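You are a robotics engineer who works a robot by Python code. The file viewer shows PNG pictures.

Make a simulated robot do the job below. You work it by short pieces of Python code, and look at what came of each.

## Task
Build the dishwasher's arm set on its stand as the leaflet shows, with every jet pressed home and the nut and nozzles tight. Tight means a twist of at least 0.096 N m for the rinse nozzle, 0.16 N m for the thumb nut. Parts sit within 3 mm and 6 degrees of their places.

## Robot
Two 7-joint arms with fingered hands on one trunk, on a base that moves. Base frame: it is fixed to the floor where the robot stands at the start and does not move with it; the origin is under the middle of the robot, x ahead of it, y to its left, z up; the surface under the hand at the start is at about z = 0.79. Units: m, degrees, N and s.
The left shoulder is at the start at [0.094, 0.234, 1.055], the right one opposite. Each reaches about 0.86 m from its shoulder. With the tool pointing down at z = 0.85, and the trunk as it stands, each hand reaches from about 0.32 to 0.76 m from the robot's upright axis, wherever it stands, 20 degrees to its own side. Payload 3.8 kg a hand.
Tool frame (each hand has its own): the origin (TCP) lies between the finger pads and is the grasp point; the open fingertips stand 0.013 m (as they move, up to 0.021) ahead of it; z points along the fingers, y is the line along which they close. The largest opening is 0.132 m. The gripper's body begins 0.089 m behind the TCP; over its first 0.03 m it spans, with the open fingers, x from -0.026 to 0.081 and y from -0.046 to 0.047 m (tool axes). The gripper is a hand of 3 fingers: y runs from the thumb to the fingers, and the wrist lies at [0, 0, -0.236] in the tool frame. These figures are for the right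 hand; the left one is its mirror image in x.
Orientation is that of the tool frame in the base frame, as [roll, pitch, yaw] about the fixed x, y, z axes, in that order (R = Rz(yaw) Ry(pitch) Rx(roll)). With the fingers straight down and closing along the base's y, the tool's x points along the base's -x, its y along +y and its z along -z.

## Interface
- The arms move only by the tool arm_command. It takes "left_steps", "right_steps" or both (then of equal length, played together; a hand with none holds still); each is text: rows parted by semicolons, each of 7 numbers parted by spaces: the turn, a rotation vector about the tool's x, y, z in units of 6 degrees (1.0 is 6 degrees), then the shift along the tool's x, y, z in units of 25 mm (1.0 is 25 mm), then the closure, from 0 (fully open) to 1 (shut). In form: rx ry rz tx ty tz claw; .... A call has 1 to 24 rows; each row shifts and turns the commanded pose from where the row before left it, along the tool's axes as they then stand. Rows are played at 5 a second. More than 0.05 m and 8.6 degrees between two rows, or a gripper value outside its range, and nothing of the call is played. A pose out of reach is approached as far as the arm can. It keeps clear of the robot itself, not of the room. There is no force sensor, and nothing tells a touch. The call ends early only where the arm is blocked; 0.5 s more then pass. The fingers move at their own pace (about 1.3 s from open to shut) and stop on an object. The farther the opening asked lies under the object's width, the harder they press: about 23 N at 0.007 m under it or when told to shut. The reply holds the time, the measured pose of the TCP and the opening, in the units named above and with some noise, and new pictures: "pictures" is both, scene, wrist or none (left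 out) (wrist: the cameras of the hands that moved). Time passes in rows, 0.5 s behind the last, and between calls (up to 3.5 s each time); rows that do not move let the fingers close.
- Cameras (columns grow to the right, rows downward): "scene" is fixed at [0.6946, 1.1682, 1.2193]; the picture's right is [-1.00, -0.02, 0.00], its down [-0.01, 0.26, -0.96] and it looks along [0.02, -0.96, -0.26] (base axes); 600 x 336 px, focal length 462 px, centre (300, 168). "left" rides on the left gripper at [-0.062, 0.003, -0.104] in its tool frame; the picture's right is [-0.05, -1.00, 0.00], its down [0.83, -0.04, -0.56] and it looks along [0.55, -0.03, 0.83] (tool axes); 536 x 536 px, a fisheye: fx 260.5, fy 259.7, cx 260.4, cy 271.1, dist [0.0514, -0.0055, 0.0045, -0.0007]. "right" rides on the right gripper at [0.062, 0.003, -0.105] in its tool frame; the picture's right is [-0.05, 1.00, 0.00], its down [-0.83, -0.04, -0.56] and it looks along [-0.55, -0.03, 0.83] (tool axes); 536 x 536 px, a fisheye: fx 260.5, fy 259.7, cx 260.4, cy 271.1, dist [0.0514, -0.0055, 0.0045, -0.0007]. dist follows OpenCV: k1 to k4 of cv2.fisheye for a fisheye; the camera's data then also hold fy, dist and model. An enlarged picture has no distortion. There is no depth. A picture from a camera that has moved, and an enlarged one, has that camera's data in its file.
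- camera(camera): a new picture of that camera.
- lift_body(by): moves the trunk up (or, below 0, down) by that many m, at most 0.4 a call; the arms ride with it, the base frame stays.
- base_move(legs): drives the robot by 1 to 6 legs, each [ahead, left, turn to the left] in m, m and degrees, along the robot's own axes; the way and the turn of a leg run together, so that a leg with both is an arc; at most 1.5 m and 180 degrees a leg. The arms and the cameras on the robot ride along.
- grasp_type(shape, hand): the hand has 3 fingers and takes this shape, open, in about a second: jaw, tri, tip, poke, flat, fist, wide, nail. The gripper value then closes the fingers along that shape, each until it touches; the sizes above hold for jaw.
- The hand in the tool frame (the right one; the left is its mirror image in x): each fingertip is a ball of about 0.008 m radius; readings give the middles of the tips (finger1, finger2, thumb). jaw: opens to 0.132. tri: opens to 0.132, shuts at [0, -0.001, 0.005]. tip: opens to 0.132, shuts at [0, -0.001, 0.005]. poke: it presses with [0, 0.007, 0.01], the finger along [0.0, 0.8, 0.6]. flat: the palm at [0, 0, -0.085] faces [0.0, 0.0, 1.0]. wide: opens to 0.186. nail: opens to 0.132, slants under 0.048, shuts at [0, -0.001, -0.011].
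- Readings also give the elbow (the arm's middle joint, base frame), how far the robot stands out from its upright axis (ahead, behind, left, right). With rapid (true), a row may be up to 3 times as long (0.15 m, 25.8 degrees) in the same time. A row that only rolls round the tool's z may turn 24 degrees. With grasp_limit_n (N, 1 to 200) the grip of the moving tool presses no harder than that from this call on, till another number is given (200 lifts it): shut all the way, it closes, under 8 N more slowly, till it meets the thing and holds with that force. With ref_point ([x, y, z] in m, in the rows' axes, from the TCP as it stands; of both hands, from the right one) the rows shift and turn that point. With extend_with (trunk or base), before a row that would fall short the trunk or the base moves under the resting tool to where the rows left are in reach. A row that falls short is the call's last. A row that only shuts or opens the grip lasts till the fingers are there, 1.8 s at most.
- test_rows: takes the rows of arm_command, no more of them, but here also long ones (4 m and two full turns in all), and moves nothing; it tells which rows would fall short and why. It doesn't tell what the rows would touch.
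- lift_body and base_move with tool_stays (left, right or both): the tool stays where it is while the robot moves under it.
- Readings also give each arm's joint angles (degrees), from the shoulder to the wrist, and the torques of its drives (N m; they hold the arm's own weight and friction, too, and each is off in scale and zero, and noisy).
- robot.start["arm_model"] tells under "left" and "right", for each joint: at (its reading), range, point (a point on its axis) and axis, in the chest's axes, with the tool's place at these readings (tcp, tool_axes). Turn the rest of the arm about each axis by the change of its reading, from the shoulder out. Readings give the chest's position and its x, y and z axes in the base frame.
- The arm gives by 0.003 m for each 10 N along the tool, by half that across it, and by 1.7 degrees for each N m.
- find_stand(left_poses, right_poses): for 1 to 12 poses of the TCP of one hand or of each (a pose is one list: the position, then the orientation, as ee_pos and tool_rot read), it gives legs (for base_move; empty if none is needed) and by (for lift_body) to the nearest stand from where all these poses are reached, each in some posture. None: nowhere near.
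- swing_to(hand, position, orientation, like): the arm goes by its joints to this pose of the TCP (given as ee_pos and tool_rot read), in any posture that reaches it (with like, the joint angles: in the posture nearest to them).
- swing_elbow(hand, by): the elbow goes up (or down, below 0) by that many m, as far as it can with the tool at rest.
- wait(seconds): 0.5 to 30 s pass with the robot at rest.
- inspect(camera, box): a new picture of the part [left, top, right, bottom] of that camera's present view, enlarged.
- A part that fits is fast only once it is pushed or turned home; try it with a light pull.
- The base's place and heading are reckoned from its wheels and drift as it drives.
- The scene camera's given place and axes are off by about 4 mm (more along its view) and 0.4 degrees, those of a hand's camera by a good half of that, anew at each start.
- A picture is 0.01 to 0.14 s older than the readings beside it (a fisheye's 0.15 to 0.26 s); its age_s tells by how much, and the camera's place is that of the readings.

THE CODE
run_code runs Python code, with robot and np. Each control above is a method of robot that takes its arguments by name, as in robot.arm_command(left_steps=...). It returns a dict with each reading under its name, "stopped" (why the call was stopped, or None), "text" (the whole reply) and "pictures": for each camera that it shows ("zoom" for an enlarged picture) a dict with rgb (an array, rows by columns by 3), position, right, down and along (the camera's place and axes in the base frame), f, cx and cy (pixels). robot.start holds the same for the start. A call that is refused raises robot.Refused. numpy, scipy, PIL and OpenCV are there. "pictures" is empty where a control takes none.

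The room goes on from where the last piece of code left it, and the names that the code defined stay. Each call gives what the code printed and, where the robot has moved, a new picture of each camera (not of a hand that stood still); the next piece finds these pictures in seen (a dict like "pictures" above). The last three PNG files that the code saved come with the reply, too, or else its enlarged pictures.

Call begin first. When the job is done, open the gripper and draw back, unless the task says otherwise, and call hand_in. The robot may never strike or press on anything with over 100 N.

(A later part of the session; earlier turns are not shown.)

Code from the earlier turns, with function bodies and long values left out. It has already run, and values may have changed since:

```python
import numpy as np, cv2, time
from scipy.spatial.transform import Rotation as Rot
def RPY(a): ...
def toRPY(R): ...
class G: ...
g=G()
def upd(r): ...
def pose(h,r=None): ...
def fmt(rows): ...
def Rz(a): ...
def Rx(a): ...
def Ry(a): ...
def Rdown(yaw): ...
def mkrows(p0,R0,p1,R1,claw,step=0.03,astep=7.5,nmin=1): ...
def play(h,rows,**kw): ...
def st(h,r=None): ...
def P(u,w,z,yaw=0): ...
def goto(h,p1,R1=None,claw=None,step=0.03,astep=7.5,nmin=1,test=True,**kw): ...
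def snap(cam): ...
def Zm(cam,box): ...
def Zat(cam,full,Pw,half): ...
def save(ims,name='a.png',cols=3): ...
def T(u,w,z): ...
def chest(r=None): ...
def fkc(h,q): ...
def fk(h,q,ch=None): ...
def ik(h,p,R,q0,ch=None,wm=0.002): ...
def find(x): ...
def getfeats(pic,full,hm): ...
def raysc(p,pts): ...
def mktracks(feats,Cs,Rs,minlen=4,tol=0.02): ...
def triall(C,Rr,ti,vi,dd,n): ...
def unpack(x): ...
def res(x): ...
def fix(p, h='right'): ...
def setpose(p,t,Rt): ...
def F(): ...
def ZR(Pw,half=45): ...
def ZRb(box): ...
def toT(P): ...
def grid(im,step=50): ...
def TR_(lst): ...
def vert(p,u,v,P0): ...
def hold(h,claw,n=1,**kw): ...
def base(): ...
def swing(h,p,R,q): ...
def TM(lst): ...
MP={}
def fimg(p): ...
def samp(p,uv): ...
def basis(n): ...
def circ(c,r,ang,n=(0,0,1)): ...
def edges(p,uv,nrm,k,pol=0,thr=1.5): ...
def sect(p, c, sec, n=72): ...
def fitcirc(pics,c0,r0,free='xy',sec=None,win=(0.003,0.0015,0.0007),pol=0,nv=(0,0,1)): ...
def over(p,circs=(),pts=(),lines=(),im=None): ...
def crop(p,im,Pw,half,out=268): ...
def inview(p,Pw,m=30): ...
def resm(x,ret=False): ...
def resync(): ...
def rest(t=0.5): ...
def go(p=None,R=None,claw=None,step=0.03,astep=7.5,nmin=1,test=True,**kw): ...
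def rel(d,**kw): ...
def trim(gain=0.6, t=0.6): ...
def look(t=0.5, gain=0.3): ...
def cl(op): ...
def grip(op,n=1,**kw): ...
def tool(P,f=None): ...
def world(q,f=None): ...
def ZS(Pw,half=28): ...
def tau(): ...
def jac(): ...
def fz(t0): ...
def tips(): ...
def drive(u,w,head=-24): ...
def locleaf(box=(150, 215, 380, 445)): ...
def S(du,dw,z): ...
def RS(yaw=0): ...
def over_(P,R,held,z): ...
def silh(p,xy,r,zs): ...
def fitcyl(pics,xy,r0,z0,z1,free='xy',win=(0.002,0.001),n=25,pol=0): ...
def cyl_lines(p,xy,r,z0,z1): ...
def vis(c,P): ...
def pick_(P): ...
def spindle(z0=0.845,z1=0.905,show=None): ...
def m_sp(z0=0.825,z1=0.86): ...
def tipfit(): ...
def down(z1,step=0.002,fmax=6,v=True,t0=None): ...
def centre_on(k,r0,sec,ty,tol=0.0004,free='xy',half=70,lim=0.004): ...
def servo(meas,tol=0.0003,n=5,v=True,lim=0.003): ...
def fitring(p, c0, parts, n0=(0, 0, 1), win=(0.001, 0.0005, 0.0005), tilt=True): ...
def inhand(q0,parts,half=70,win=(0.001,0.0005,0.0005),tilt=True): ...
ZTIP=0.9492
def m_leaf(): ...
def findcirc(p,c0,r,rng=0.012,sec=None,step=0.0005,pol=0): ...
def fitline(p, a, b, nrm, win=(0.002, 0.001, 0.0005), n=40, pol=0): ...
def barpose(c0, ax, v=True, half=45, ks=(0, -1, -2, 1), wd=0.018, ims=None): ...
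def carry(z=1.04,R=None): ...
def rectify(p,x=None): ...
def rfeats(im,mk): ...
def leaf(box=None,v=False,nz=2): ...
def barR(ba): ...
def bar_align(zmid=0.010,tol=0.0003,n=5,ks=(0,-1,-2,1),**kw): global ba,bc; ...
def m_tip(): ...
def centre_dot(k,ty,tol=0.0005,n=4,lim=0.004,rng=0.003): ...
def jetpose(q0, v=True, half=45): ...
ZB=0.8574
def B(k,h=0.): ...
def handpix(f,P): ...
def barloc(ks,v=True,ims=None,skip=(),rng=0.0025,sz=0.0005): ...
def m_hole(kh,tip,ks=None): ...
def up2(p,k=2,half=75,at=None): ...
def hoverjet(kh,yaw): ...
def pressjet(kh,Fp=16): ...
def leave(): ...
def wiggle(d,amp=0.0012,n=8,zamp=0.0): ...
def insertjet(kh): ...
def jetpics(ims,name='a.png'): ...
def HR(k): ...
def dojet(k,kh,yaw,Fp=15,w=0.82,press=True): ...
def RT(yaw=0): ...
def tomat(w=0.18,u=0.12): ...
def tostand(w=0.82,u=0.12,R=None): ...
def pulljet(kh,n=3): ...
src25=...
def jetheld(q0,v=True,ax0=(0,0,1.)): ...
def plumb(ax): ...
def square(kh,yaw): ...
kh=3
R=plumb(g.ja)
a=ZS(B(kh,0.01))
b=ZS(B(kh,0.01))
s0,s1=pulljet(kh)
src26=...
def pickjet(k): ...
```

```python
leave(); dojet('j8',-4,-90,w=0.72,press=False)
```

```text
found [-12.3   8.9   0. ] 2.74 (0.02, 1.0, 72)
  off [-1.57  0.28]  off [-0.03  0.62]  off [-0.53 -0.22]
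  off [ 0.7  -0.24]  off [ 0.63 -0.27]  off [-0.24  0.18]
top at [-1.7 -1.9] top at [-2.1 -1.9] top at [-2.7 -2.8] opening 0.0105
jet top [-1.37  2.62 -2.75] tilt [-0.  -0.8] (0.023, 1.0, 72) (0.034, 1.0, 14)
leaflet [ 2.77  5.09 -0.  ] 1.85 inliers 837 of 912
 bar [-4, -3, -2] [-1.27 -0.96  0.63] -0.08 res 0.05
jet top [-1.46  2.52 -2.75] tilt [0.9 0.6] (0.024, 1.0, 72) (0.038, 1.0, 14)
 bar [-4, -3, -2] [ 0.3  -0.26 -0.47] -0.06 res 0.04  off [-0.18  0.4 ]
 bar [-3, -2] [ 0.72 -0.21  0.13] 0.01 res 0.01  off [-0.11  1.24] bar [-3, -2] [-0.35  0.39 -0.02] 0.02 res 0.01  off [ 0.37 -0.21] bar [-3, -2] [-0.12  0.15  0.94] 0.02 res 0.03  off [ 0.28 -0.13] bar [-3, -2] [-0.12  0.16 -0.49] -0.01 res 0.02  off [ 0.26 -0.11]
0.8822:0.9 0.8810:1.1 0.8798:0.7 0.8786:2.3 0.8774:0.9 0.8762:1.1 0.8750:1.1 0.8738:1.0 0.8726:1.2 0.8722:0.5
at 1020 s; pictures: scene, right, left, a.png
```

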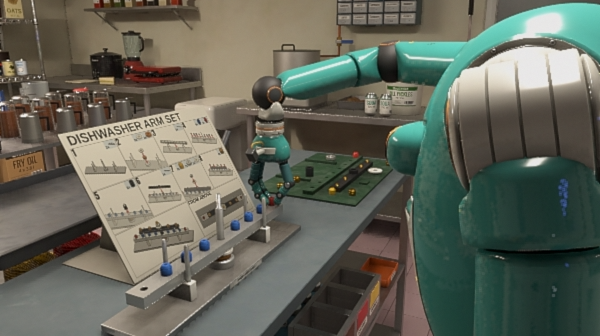

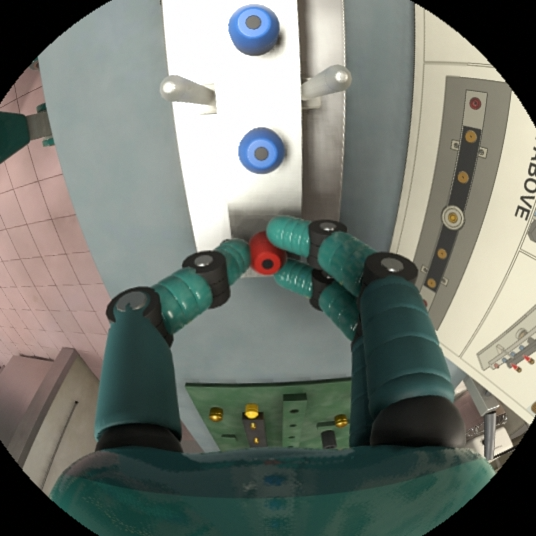

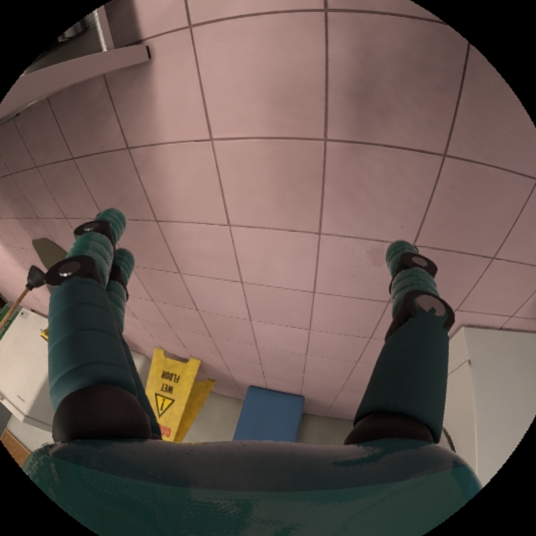

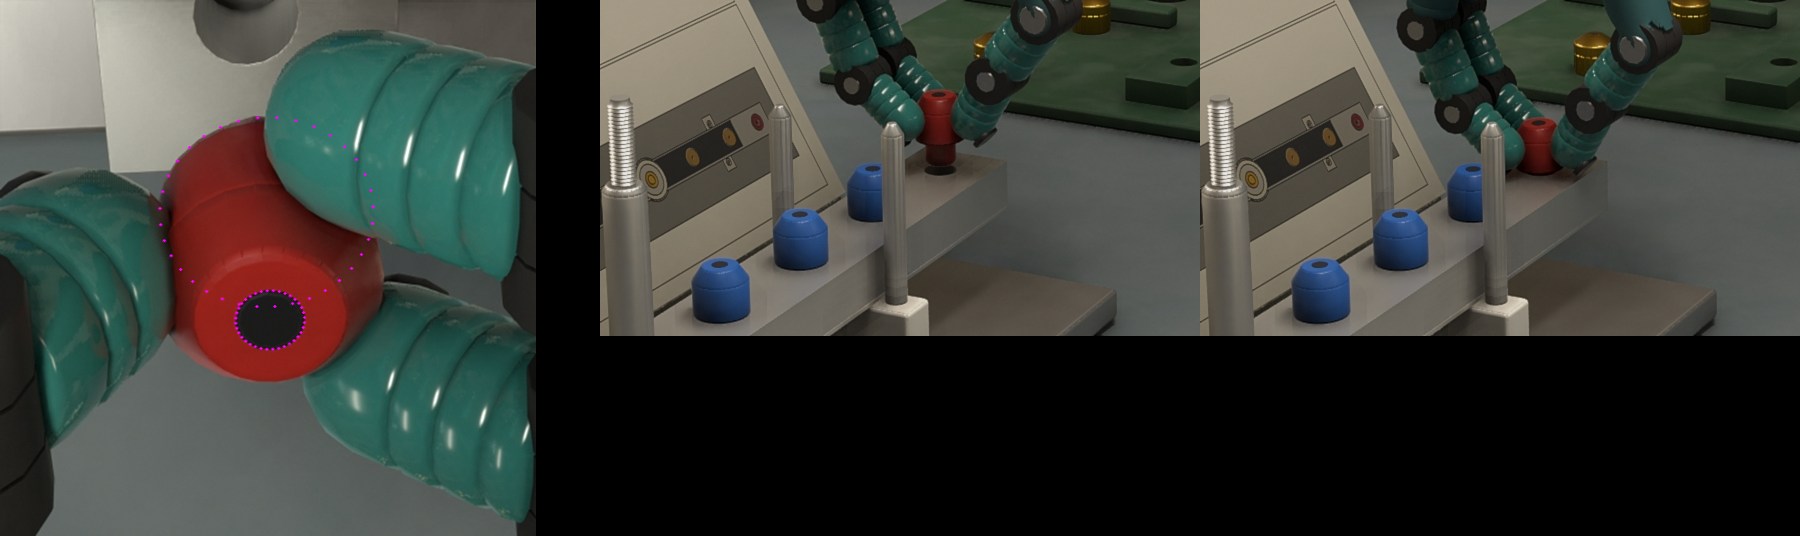

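```python
src27=r'''
def gray(p): return cv2.cvtColor(p['rgb'],cv2.COLOR_RGB2GRAY).astype(np.float32)
def rise(a,b,box):
    x0,y0,x1,y1=box; t=gray(a)[y0:y1,x0:x1]; m=cv2.matchTemplate(gray(b)[max(0,y0-60):y1+10,x0-10:x1+10],t,cv2.TM_CCOEFF_NORMED); y,x=np.unravel_index(m.argmax(),m.shape); return y0-(y+max(0,y0-60))
def pressend(kh,box,Pw,Fp=12,lim=8):
    grip(0.020); go([g.cp[0],g.cp[1],g.zs+0.0035]); rest(); t0=tau(); a=ZS(Pw)
    grip(0.0,grasp_limit_n=200); rest(); z0=g.cp[2]
    for i in range(12):
        rel([0,0,-0.001]); F_=fz(t0); b=ZS(Pw); px=rise(a,b,box); print('%.1fN/%dpx'%(F_,px),end=' ')
        if F_>Fp or px>lim: break
    rest(0.5); print('->',round(fz(t0),1)); b=ZS(Pw)
    go([g.cp[0],g.cp[1],z0],step=0.002); grip(0.020); c=ZS(Pw); print('after',rise(a,c,box)); return a,b,c
'''
exec(src27); open('/workdir/lib27.py','w').write(src27)
kh=-4; a=ZS(B(4)); save([grid(a)])
gr=cv2.GaussianBlur(gray(a),(0,0),6)[120:220,280:440]; y,x=np.unravel_index(gr.argmin(),gr.shape); x+=280;y+=120; print(x,y); boxL=(x-40,y-25,x+40,y+25)
```

```text
340 124
at 1020 s; pictures: a.png
```

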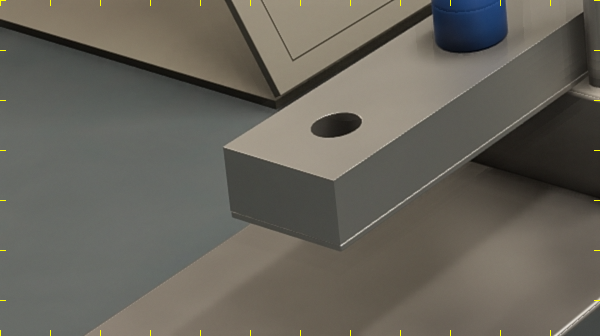

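```python
a,b,c=pressend(kh,boxL,B(4))
s0,s1=pulljet(kh)
save([b,c,s1,cv2.absdiff(s0['rgb'],s1['rgb'])*2],cols=2)
```

```text
4.5N/1px 6.5N/1px 8.0N/1px 8.6N/1px 9.2N/1px 11.6N/1px 12.5N/5px -> 13.2
after 0
pull [-0.8, -2.5, -2.7, -3.5] -3.3 0.0088
at 1036 s; pictures: scene, right, a.png
```

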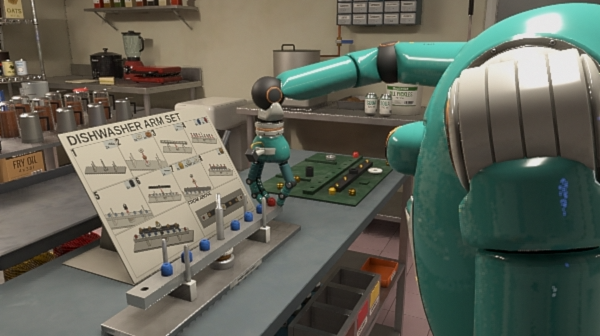

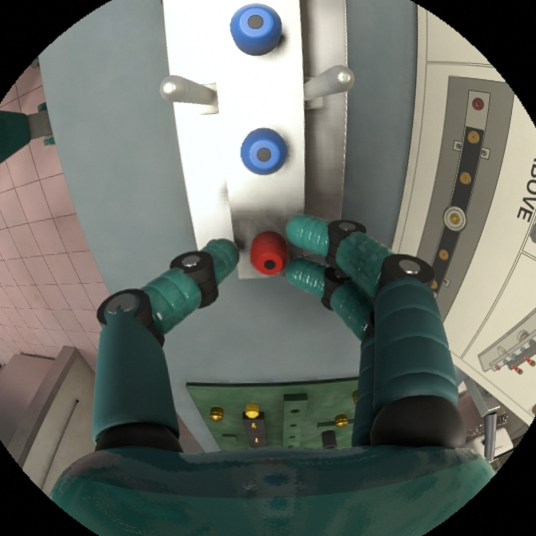

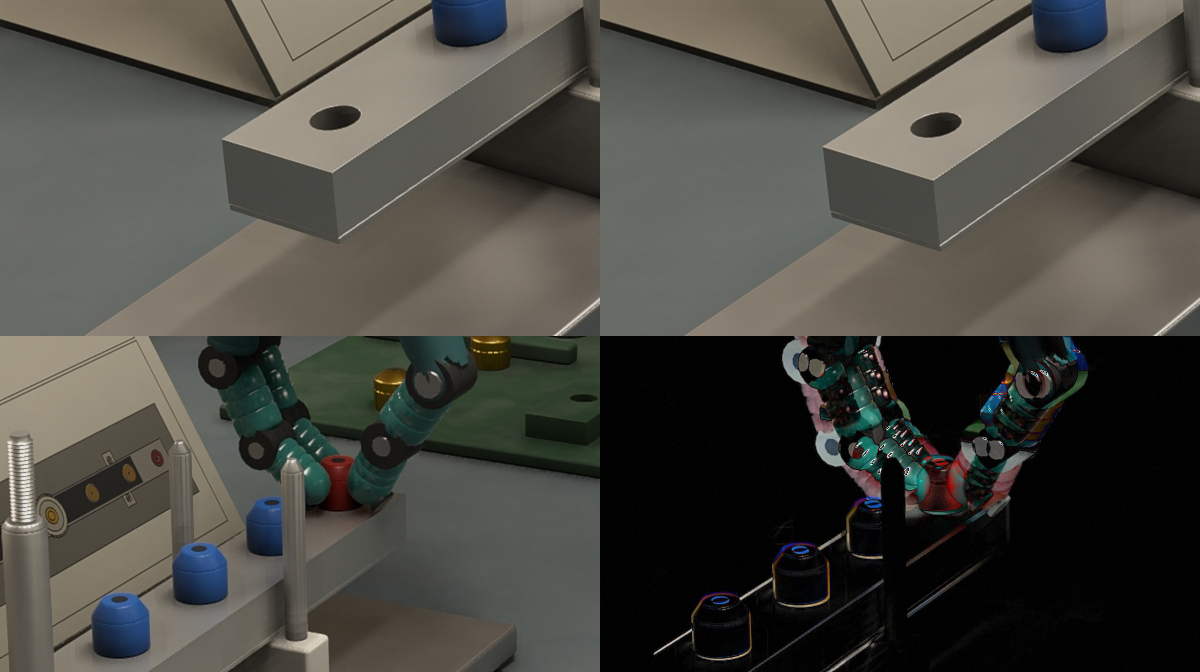

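```python
g.jets.add(-4); leave(); g.moff=g.moff+T(0.008,0,0); dojet('j1',4,-90,w=0.86,press=False)
a=ZS(B(-4)); save([grid(a)],'b.png')
```

```text
found [-0.4 -3.5  0. ] 2.73 (0.017, 1.0, 72)
  off [ 0.55 -0.46]  off [-0.11 -0.01]
  off [0.08 1.06]  off [-0.39  0.15]
top at [-1.4 -1. ] top at [-2.6 -3.1] opening 0.0093
jet top [-0.79  4.43 -2.92] tilt [ 1.9 -0.2] (0.032, 1.0, 72) (0.169, 0.71, 14)
leaflet [ 1.31 12.64  0.04] 1.77 inliers 897 of 1009
 bar [1, 2, 3, 4] [-1.14  0.57  0.89] 0.26 res 0.03
jet top [-1.23  3.91 -2.92] tilt [ 0.5 -0.6] (0.035, 1.0, 72) (0.045, 1.0, 14)
 bar [1, 2, 3, 4] [0.39 0.1  0.29] 0.02 res 0.02  off [0.24 0.73] bar [1, 2, 3, 4] [ 0.35 -0.16  0.01] -0.02 res 0.02  off [0.14 0.89]
 bar [1, 2, 3] [ 0.29 -0.52 -0.02] 0.01 res 0.02  off [-0.15  1.25] bar [1, 2, 3] [-0.24 -0.49 -0.03] 0.0 res 0.02  off [-0.6   0.21] bar [1, 2, 3] [-0.12  0.49  0.17] -0.02 res 0.02  off [ 0.19 -0.16]
0.8827:0.6 0.8815:0.7 0.8803:0.7 0.8791:0.8 0.8779:0.3 0.8767:1.3 0.8755:0.7 0.8743:0.8 0.8731:1.4 0.8720:0.8
at 1099 s; pictures: scene, right, left, a.png, b.png
```

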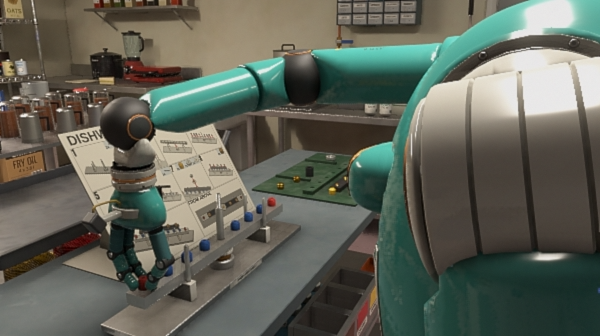

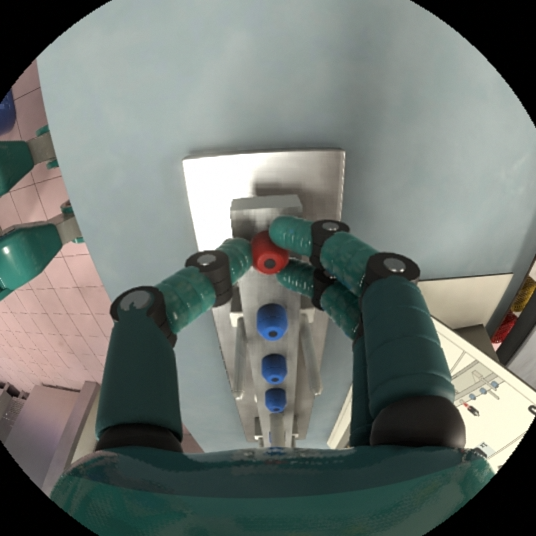

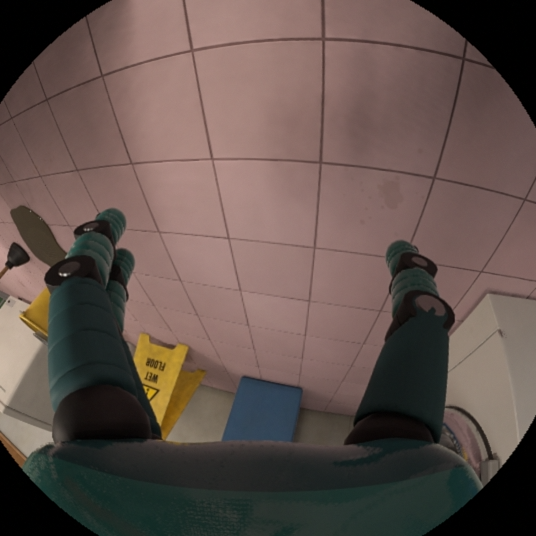

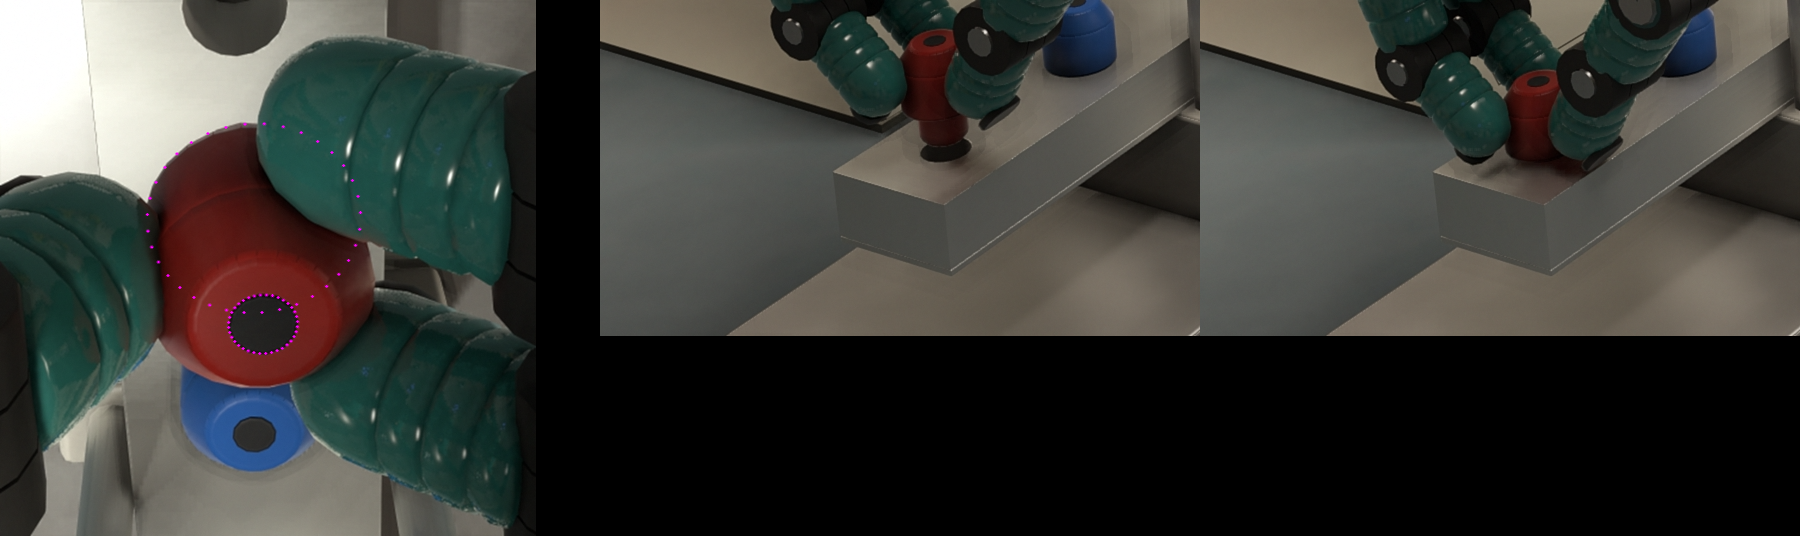

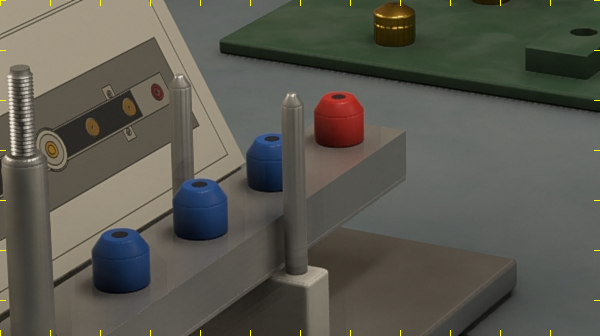

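```python
kh=4
a,b,c=pressend(kh,(310,85,370,150),B(-4),lim=5)
s0,s1=pulljet(kh); g.jets.add(4)
save([b,c,s1,cv2.absdiff(s0['rgb'],s1['rgb'])*2],cols=2)
```

```text
4.6N/0px 6.4N/0px 8.3N/0px 10.1N/0px 9.9N/12px -> 10.5
after -1
pull [-0.1, -1.1, -2.1, -2.6] -2.4 0.0098
at 1115 s; pictures: scene, right, a.png
```

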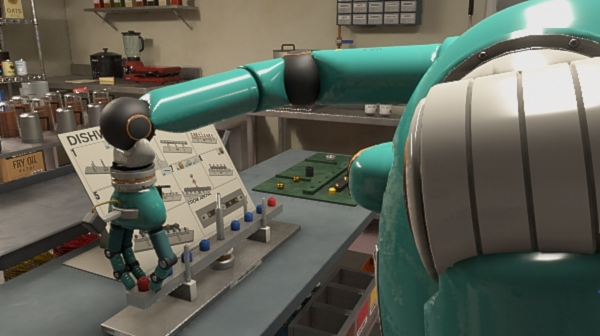

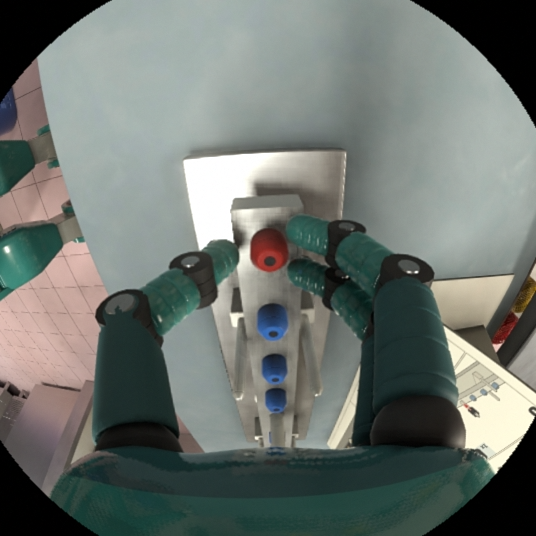

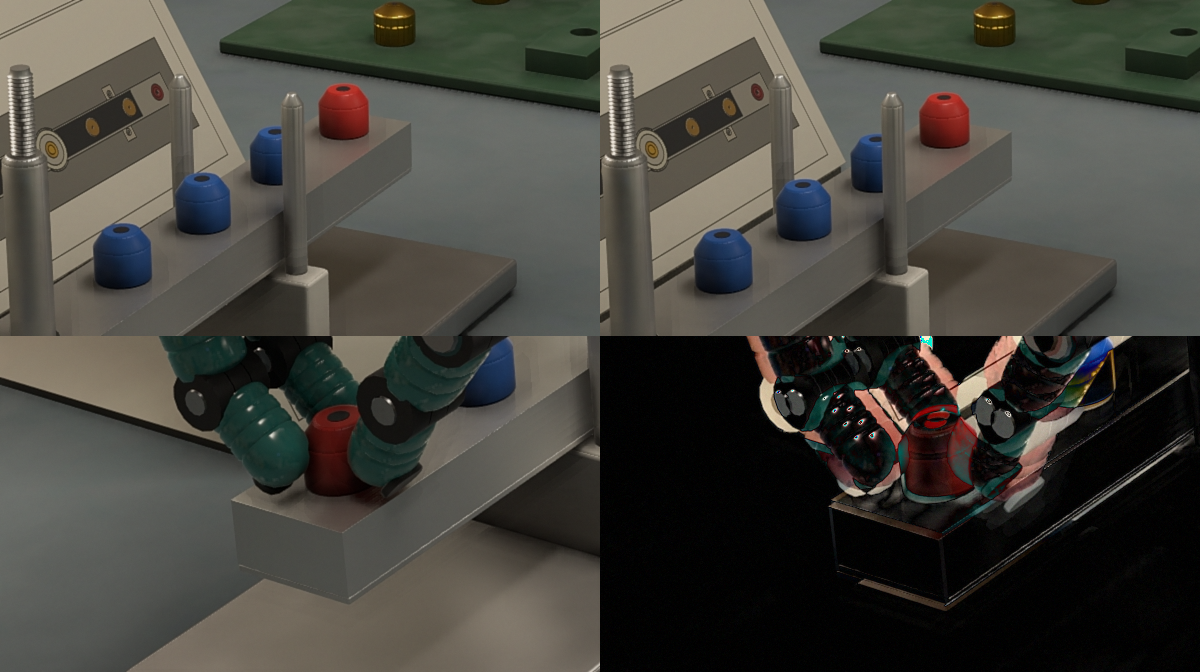

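```python
leave(); go(S(-0.02,0.0,1.0),RS(0),claw=0.0); trim(); look(); leaf(v=True); g.boff[2]=0
try: barloc(range(-3,4),rng=0.004)
except RuntimeError as e: print(e)
print(); ims=[]
for kk in (-4,-3,-2,-1,1,2,3,4):
    P_=B(kk,0.01705); z=ZR(P_,45); c=findcirc(z,P_,0.00276,0.003,pol=1); c,r,q=fitcirc(z,c,0.00276,'xy',win=(0.001,0.0005)); print(kk,np.round(toT(c-P_)[:2]*1000,2),q); ims.append(crop(z,over(z,[(c,r),(B(kk),.0095)]),P_,130,200))
save(ims,'a.png',cols=8)
tomat(0.22,0.14); g.moff=g.moff+T(-0.005,0,0)
k='spacer'; R=RT(0); P_=MP[k]+g.moff
go(over_(P_,R,np.array([0,0.002,0]),0.95),R,claw=cl(0.036)); go([g.cp[0],g.cp[1],0.865]); trim(); look()
z=ZR(P_,60); c=findcirc(z,P_,0.0074,0.016,pol=1); c,r,q=fitcirc(z,c,0.0074,'xyr',win=(0.001,0.0005)); print(toT(c-P_)*1000,r,q); g.moff=c-MP[k]
c1,r1,q=fitcirc(z,c,0.0128,'xyr',win=(0.001,0.0005)); print(toT(c1-c)*1000,r1,q)
c2,r2,q=fitcirc(z,c1-[0,0,0.03],r1,'z',[(140,220)],win=(0.002,0.0005)); print(c2-c1,q)
save([over(z,[(c,r),(c1,r1),(c2,r2)])],'b.png')
```

```text
leaflet [ 0.67 12.02  0.11] 1.92 inliers 780 of 855
 bar [-3, -2, -1, 1, 2, 3] [-0.75  0.4   0.55] 0.3 res 0.05
-4 [ 0.01 -0.09] (0.069, 1.0, 72)
-3 [ 0.05 -0.01] (0.02, 1.0, 72)
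-2 [-0.05 -0.03] (0.016, 1.0, 72)
-1 [0.02 0.03] (0.015, 1.0, 72)
1 [-0.05 -0.02] (0.021, 1.0, 72)
2 [-0.03 -0.02] (0.019, 1.0, 72)
3 [-0.04 -0.04] (0.021, 1.0, 72)
4 [-0.01 -0.11] (0.085, 1.0, 72)
[-9.8876 13.8018  0.    ] 0.007581008211489696 (0.029, 1.0, 72)
[0.2    0.2412 0.    ] 0.012784364290799613 (0.097, 0.86, 72)
[ 0.      0.     -0.0321] (0.053, 1.0, 17)
at 1136 s; pictures: scene, right, left, a.png, b.png
```

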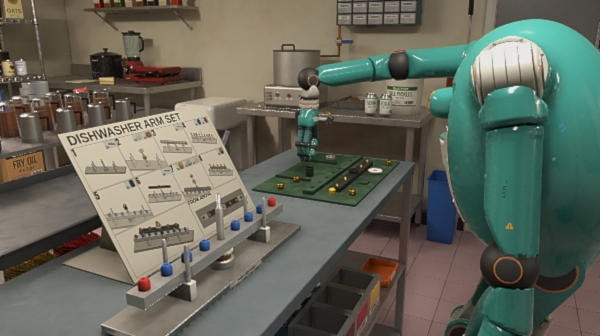

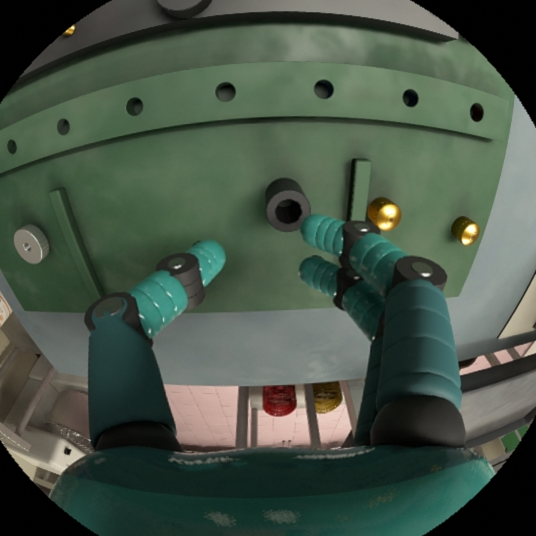

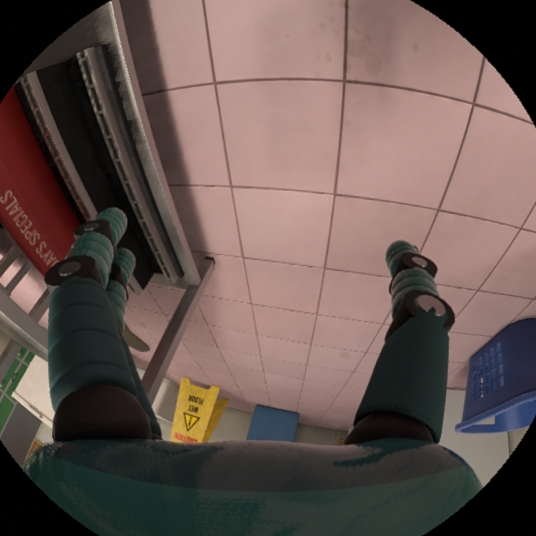

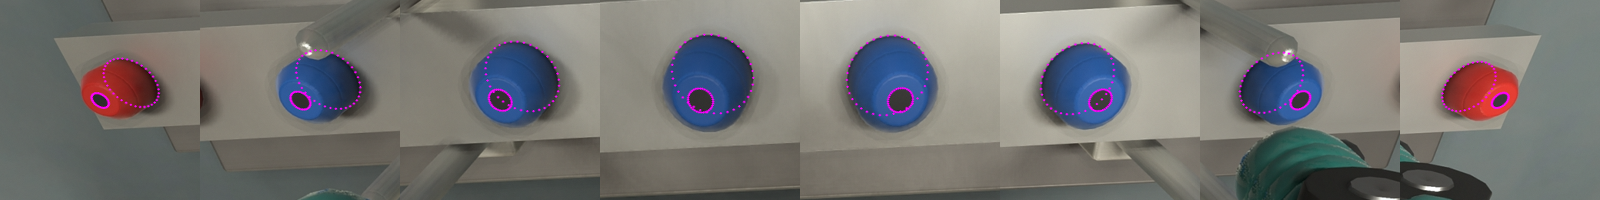

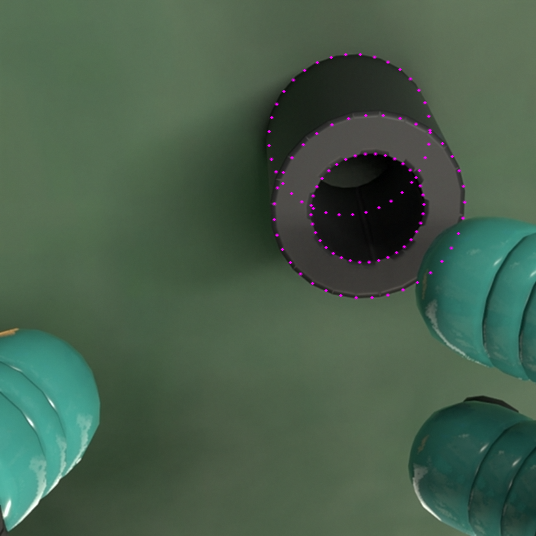

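```python
go(over_(c,R,np.array([0,0.002,0]),0.848),step=0.006); centre_on(k,0.00755,None,0.002,half=45,tol=0.0006)
down(0.8245,step=0.006,fmax=3,v=False); centre_on(k,0.00755,None,0.002,half=45,tol=0.0006)
SPC=[(0.00755,0,None),(0.0128,0,[(-60,60),(150,210)])]
zs_=tool(g.c)[2]; print(zs_)
def tube(q0,rin,rout,h,sec=[(180,240)],half=55):
    z=ZR(world(q0+[0,0,h/3]),half); c=findcirc(z,world(q0),rin,0.003,pol=1); c,r,q=fitcirc(z,c,rin,'xy',win=(0.001,0.0005))
    c2,r2,q2=fitcirc(z,c+g.full['tR'][:,2]*h,rout,'xy',sec,win=(0.0015,0.0007,0.0005)); a,b=tool(c),tool(c2); ax=(b-a)/np.linalg.norm(b-a); g.him=over(z,[(c,r),(c2,r2)])
    print('top',np.round(a*1000,2),'tilt',np.round(np.degrees(ax[:2]),1),q,q2); return a,ax
h0,ax=tube(tool(g.c),0.00755,0.013,0.030,sec=[(140,235)]); a=g.him
grip(0.0,grasp_limit_n=12); rest(0.6); rel([0,0,0.04],step=0.008); look(); print(g.last['right_opening'],tips())
held,ax=tube(h0,0.00755,0.013,0.030,sec=[(170,235)])
save([a,g.him,ZS(g.cp)])
```

```text
off [-1.4   0.76]  off [ 1.18 -0.13]  off [0.39 0.31]
  off [ 0.32 -0.11]
-0.004654979116121529
top [ 0.29  1.91 -4.65] tilt [ 0.2 -0. ] (0.03, 1.0, 72) (0.032, 1.0, 20)
0.019 [[11.5, 17.8, 4.5], [-11.8, 15.5, 4.8], [0.4, -17.0, 3.5]]
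top [ 0.39  2.63 -4.66] tilt [ 0.4 -0.8] (0.076, 1.0, 72) (0.034, 1.0, 14)
at 1146 s; pictures: scene, right, a.png
```

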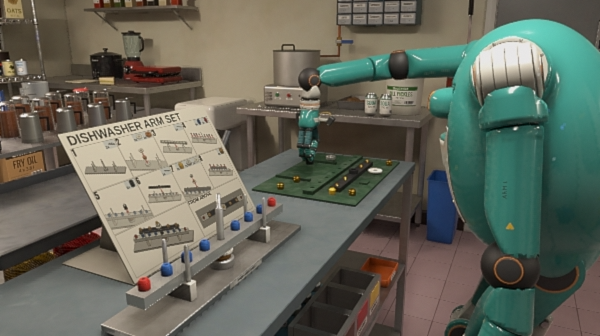

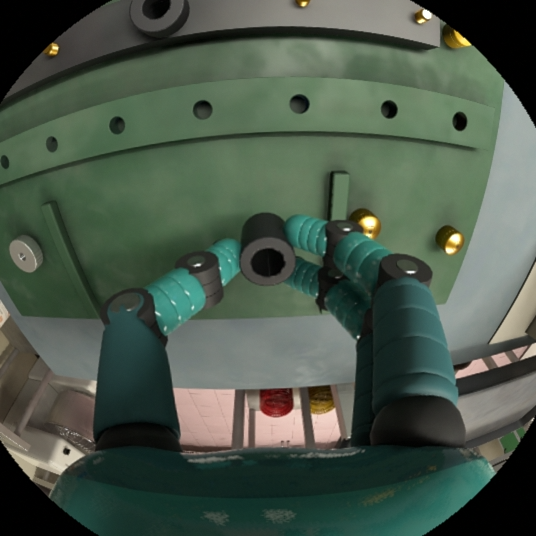

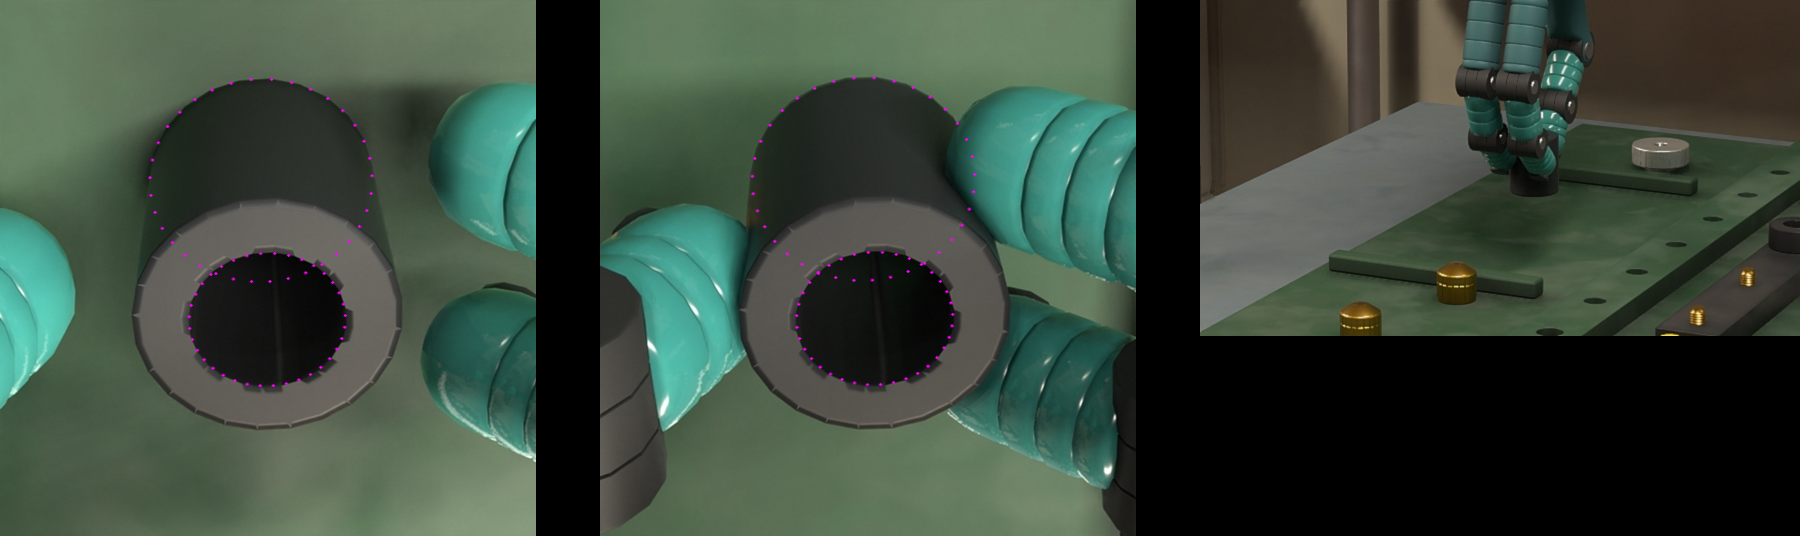

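```python
tostand(0.80,R=RT(0)); top=held.copy()
go(over_(g.sp,RS(0),top,1.0),RS(0),step=0.02); trim(); look(); leaf()
top,ax=tube(top,0.00755,0.013,0.030,sec=[(170,235)]); held=top+ax*0.030
R=plumb(ax); go(over_(g.sp,R,held,0.982),R,step=0.006); servo(m_leaf,tol=0.0005,n=3)
ok=down(0.949,step=0.005,fmax=3)
if ok:
    servo(m_leaf,tol=0.0004,n=4); z=ZR(world(top),50); a=over(z,[(S(0,0,ZTIP),.003),(world(top),.0075)])
    ok=down(0.936,step=0.0013,fmax=3)
if ok: ok=down(0.887,step=0.005,fmax=4)
if ok: ok=down(0.880,step=0.001,fmax=2.5)
look(); save([a,ZR(world(top),80),ZS(S(0,0,0.88))])
```

```text
leaflet [-3.81 18.36  0.01] 1.74 inliers 788 of 869
top [ 0.58  2.55 -4.65] tilt [-0.6 -1.1] (0.071, 0.99, 72) (0.039, 0.93, 14)
  off [0.32 0.43]  off [0.3  0.35]
0.9771:0.5 0.9721:0.4 0.9671:0.9 0.9621:-0.4 0.9571:0.4 0.9521:0.2 0.9490:0.4 
  off [0.27 0.03]
0.9486:0.6 0.9473:0.2 0.9460:0.2 0.9447:0.6 0.9434:0.3 0.9421:0.7 0.9408:0.6 0.9395:0.6 0.9382:0.6 0.9369:1.2 0.9360:0.5 
0.9310:-0.4 0.9260:-0.8 0.9210:0.1 0.9160:-0.1 0.9110:-0.6 0.9060:-0.5 0.9010:0.2 0.8960:-1.4 0.8910:0.3 0.8870:-0.9 
0.8860:1.0 0.8850:0.7 0.8840:0.8 0.8830:0.8 0.8820:1.4 0.8810:3.3 CONTACT
at 1181 s; pictures: scene, right, left, a.png
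```

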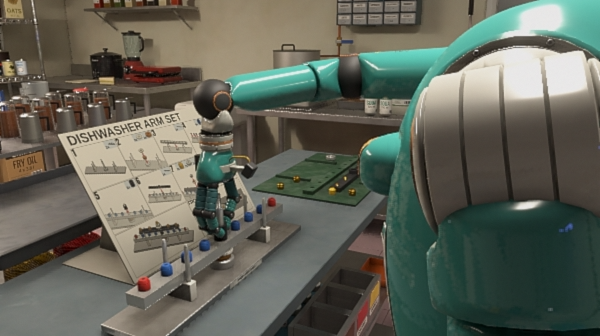

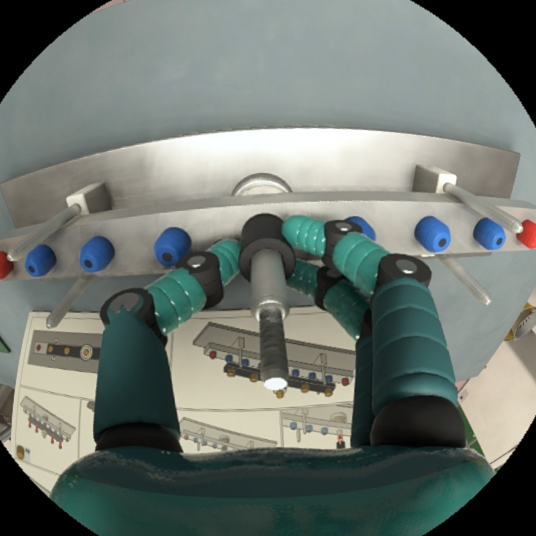

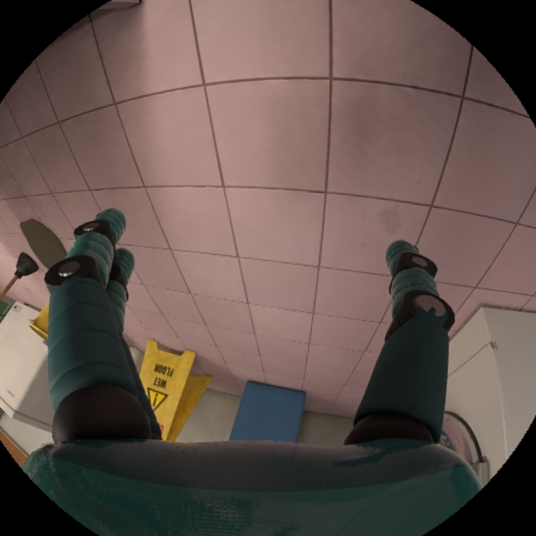

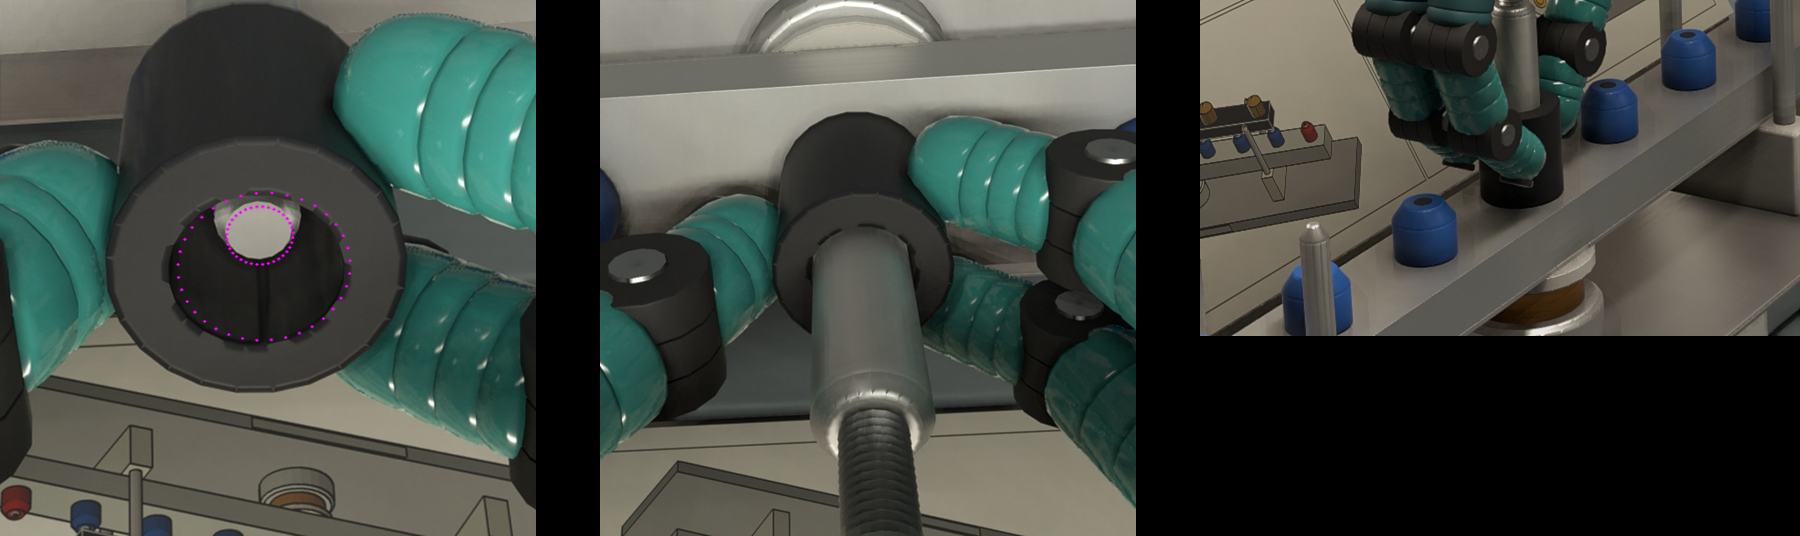

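```python
rel([0,0,0.0008]); grip(0.034,grasp_limit_n=200); rest(); leave()
tomat(0.18,0.10)
k='hub'; R=RT(-90); P_=MP[k]+g.moff
go(over_(P_,R,np.zeros(3),0.95),R,claw=cl(0.044)); go([g.cp[0],g.cp[1],0.875]); trim(); look()
z=ZR(P_,60); c=findcirc(z,P_,0.0075,0.016,pol=1); c,r,q=fitcirc(z,c,0.0075,'xyr',win=(0.001,0.0005)); print(toT(c-P_)*1000,r,q); g.moff=c-MP[k]; hubc=c
c1,r1,q=fitcirc(z,c,0.0143,'xyr',win=(0.001,0.0005)); print(toT(c1-c)*1000,r1,q)
ims=[over(z,[(c,r),(c1,r1)])]; ax=Rz(-24.3+g.x[3])@[0,1.,0]; st_={}
for d in (-0.145,-0.075,0.075):
    P_=c+ax*d; P_[2]=0.820; z=ZR(P_,45); c2=findcirc(z,P_,0.003,0.004,pol=-1); c2,r2,q=fitcirc(z,c2,0.003,'xyr',win=(0.001,0.0005)); st_[d]=c2; print(d,toT(c2-c)*1000,r2,q); ims.append(over(z,[(c2,r2)]))
save(ims,cols=4)
```

```text
[ 3.3248 -4.2792  0.    ] 0.007510430420789605 (0.023, 0.94, 72)
[0.1916 0.2594 0.    ] 0.014565725011995469 (0.048, 0.94, 72)
-0.145 [   3.6555 -145.7801   -4.9718] 0.0032468650028819324 (0.153, 0.65, 72)
-0.075 [  2.7739 -70.1053  -4.9718] 0.002787422449917606 (0.182, 0.66, 67)
0.075 [-1.9749 74.9504 -4.9718] 0.0030293328436510176 (0.014, 1.0, 72)
at 1201 s; pictures: scene, right, left
```

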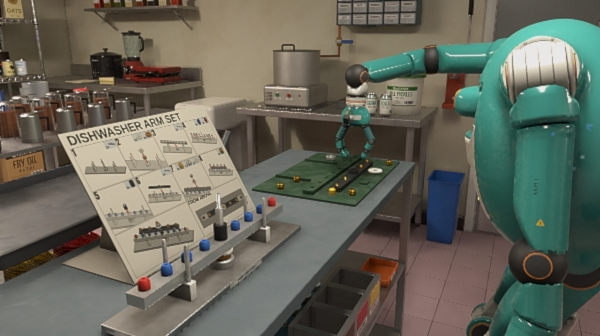

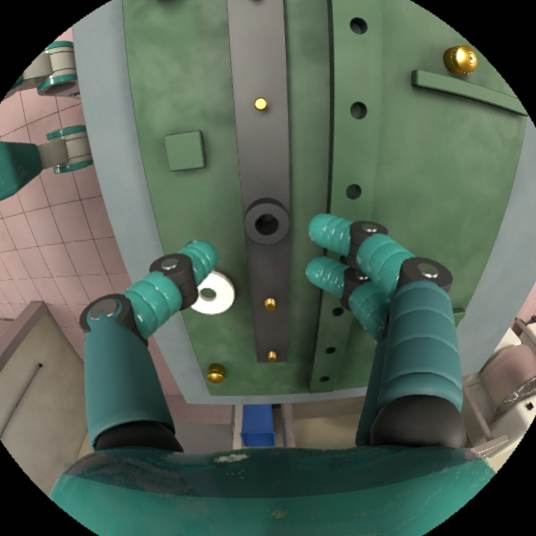

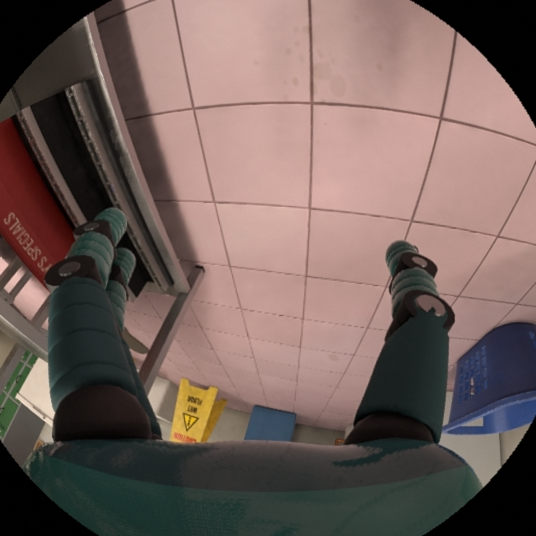

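```python
d=st_[0.075]-st_[-0.145]; d[2]=0; d/=np.linalg.norm(d); nn=np.array([d[1],-d[0],0]); print(np.degrees(np.arctan2(d[1],d[0]))-90)
z=ZRb([140,90,400,350]); ls=[]; c0=hubc.copy(); c0[2]=0.8125
for sg in (1,-1):
    a,b,q=fitline(z,c0+sg*nn*0.015+d*0.07,c0+sg*nn*0.015-d*0.12,sg*nn,win=(0.003,0.001,0.0005)); print((a-c0)@nn,(b-c0)@nn,q); ls.append((a,b))
save(ims+[over(z,lines=ls),ZS(hubc)],cols=3)
```

```text
-22.538822386034155
0.016036981509093308 0.015800080092524853 (0.018, 0.93, 40)
-0.015551444746361807 -0.013637757923448061 (0.087, 0.65, 37)
at 1201 s; pictures: a.png
```

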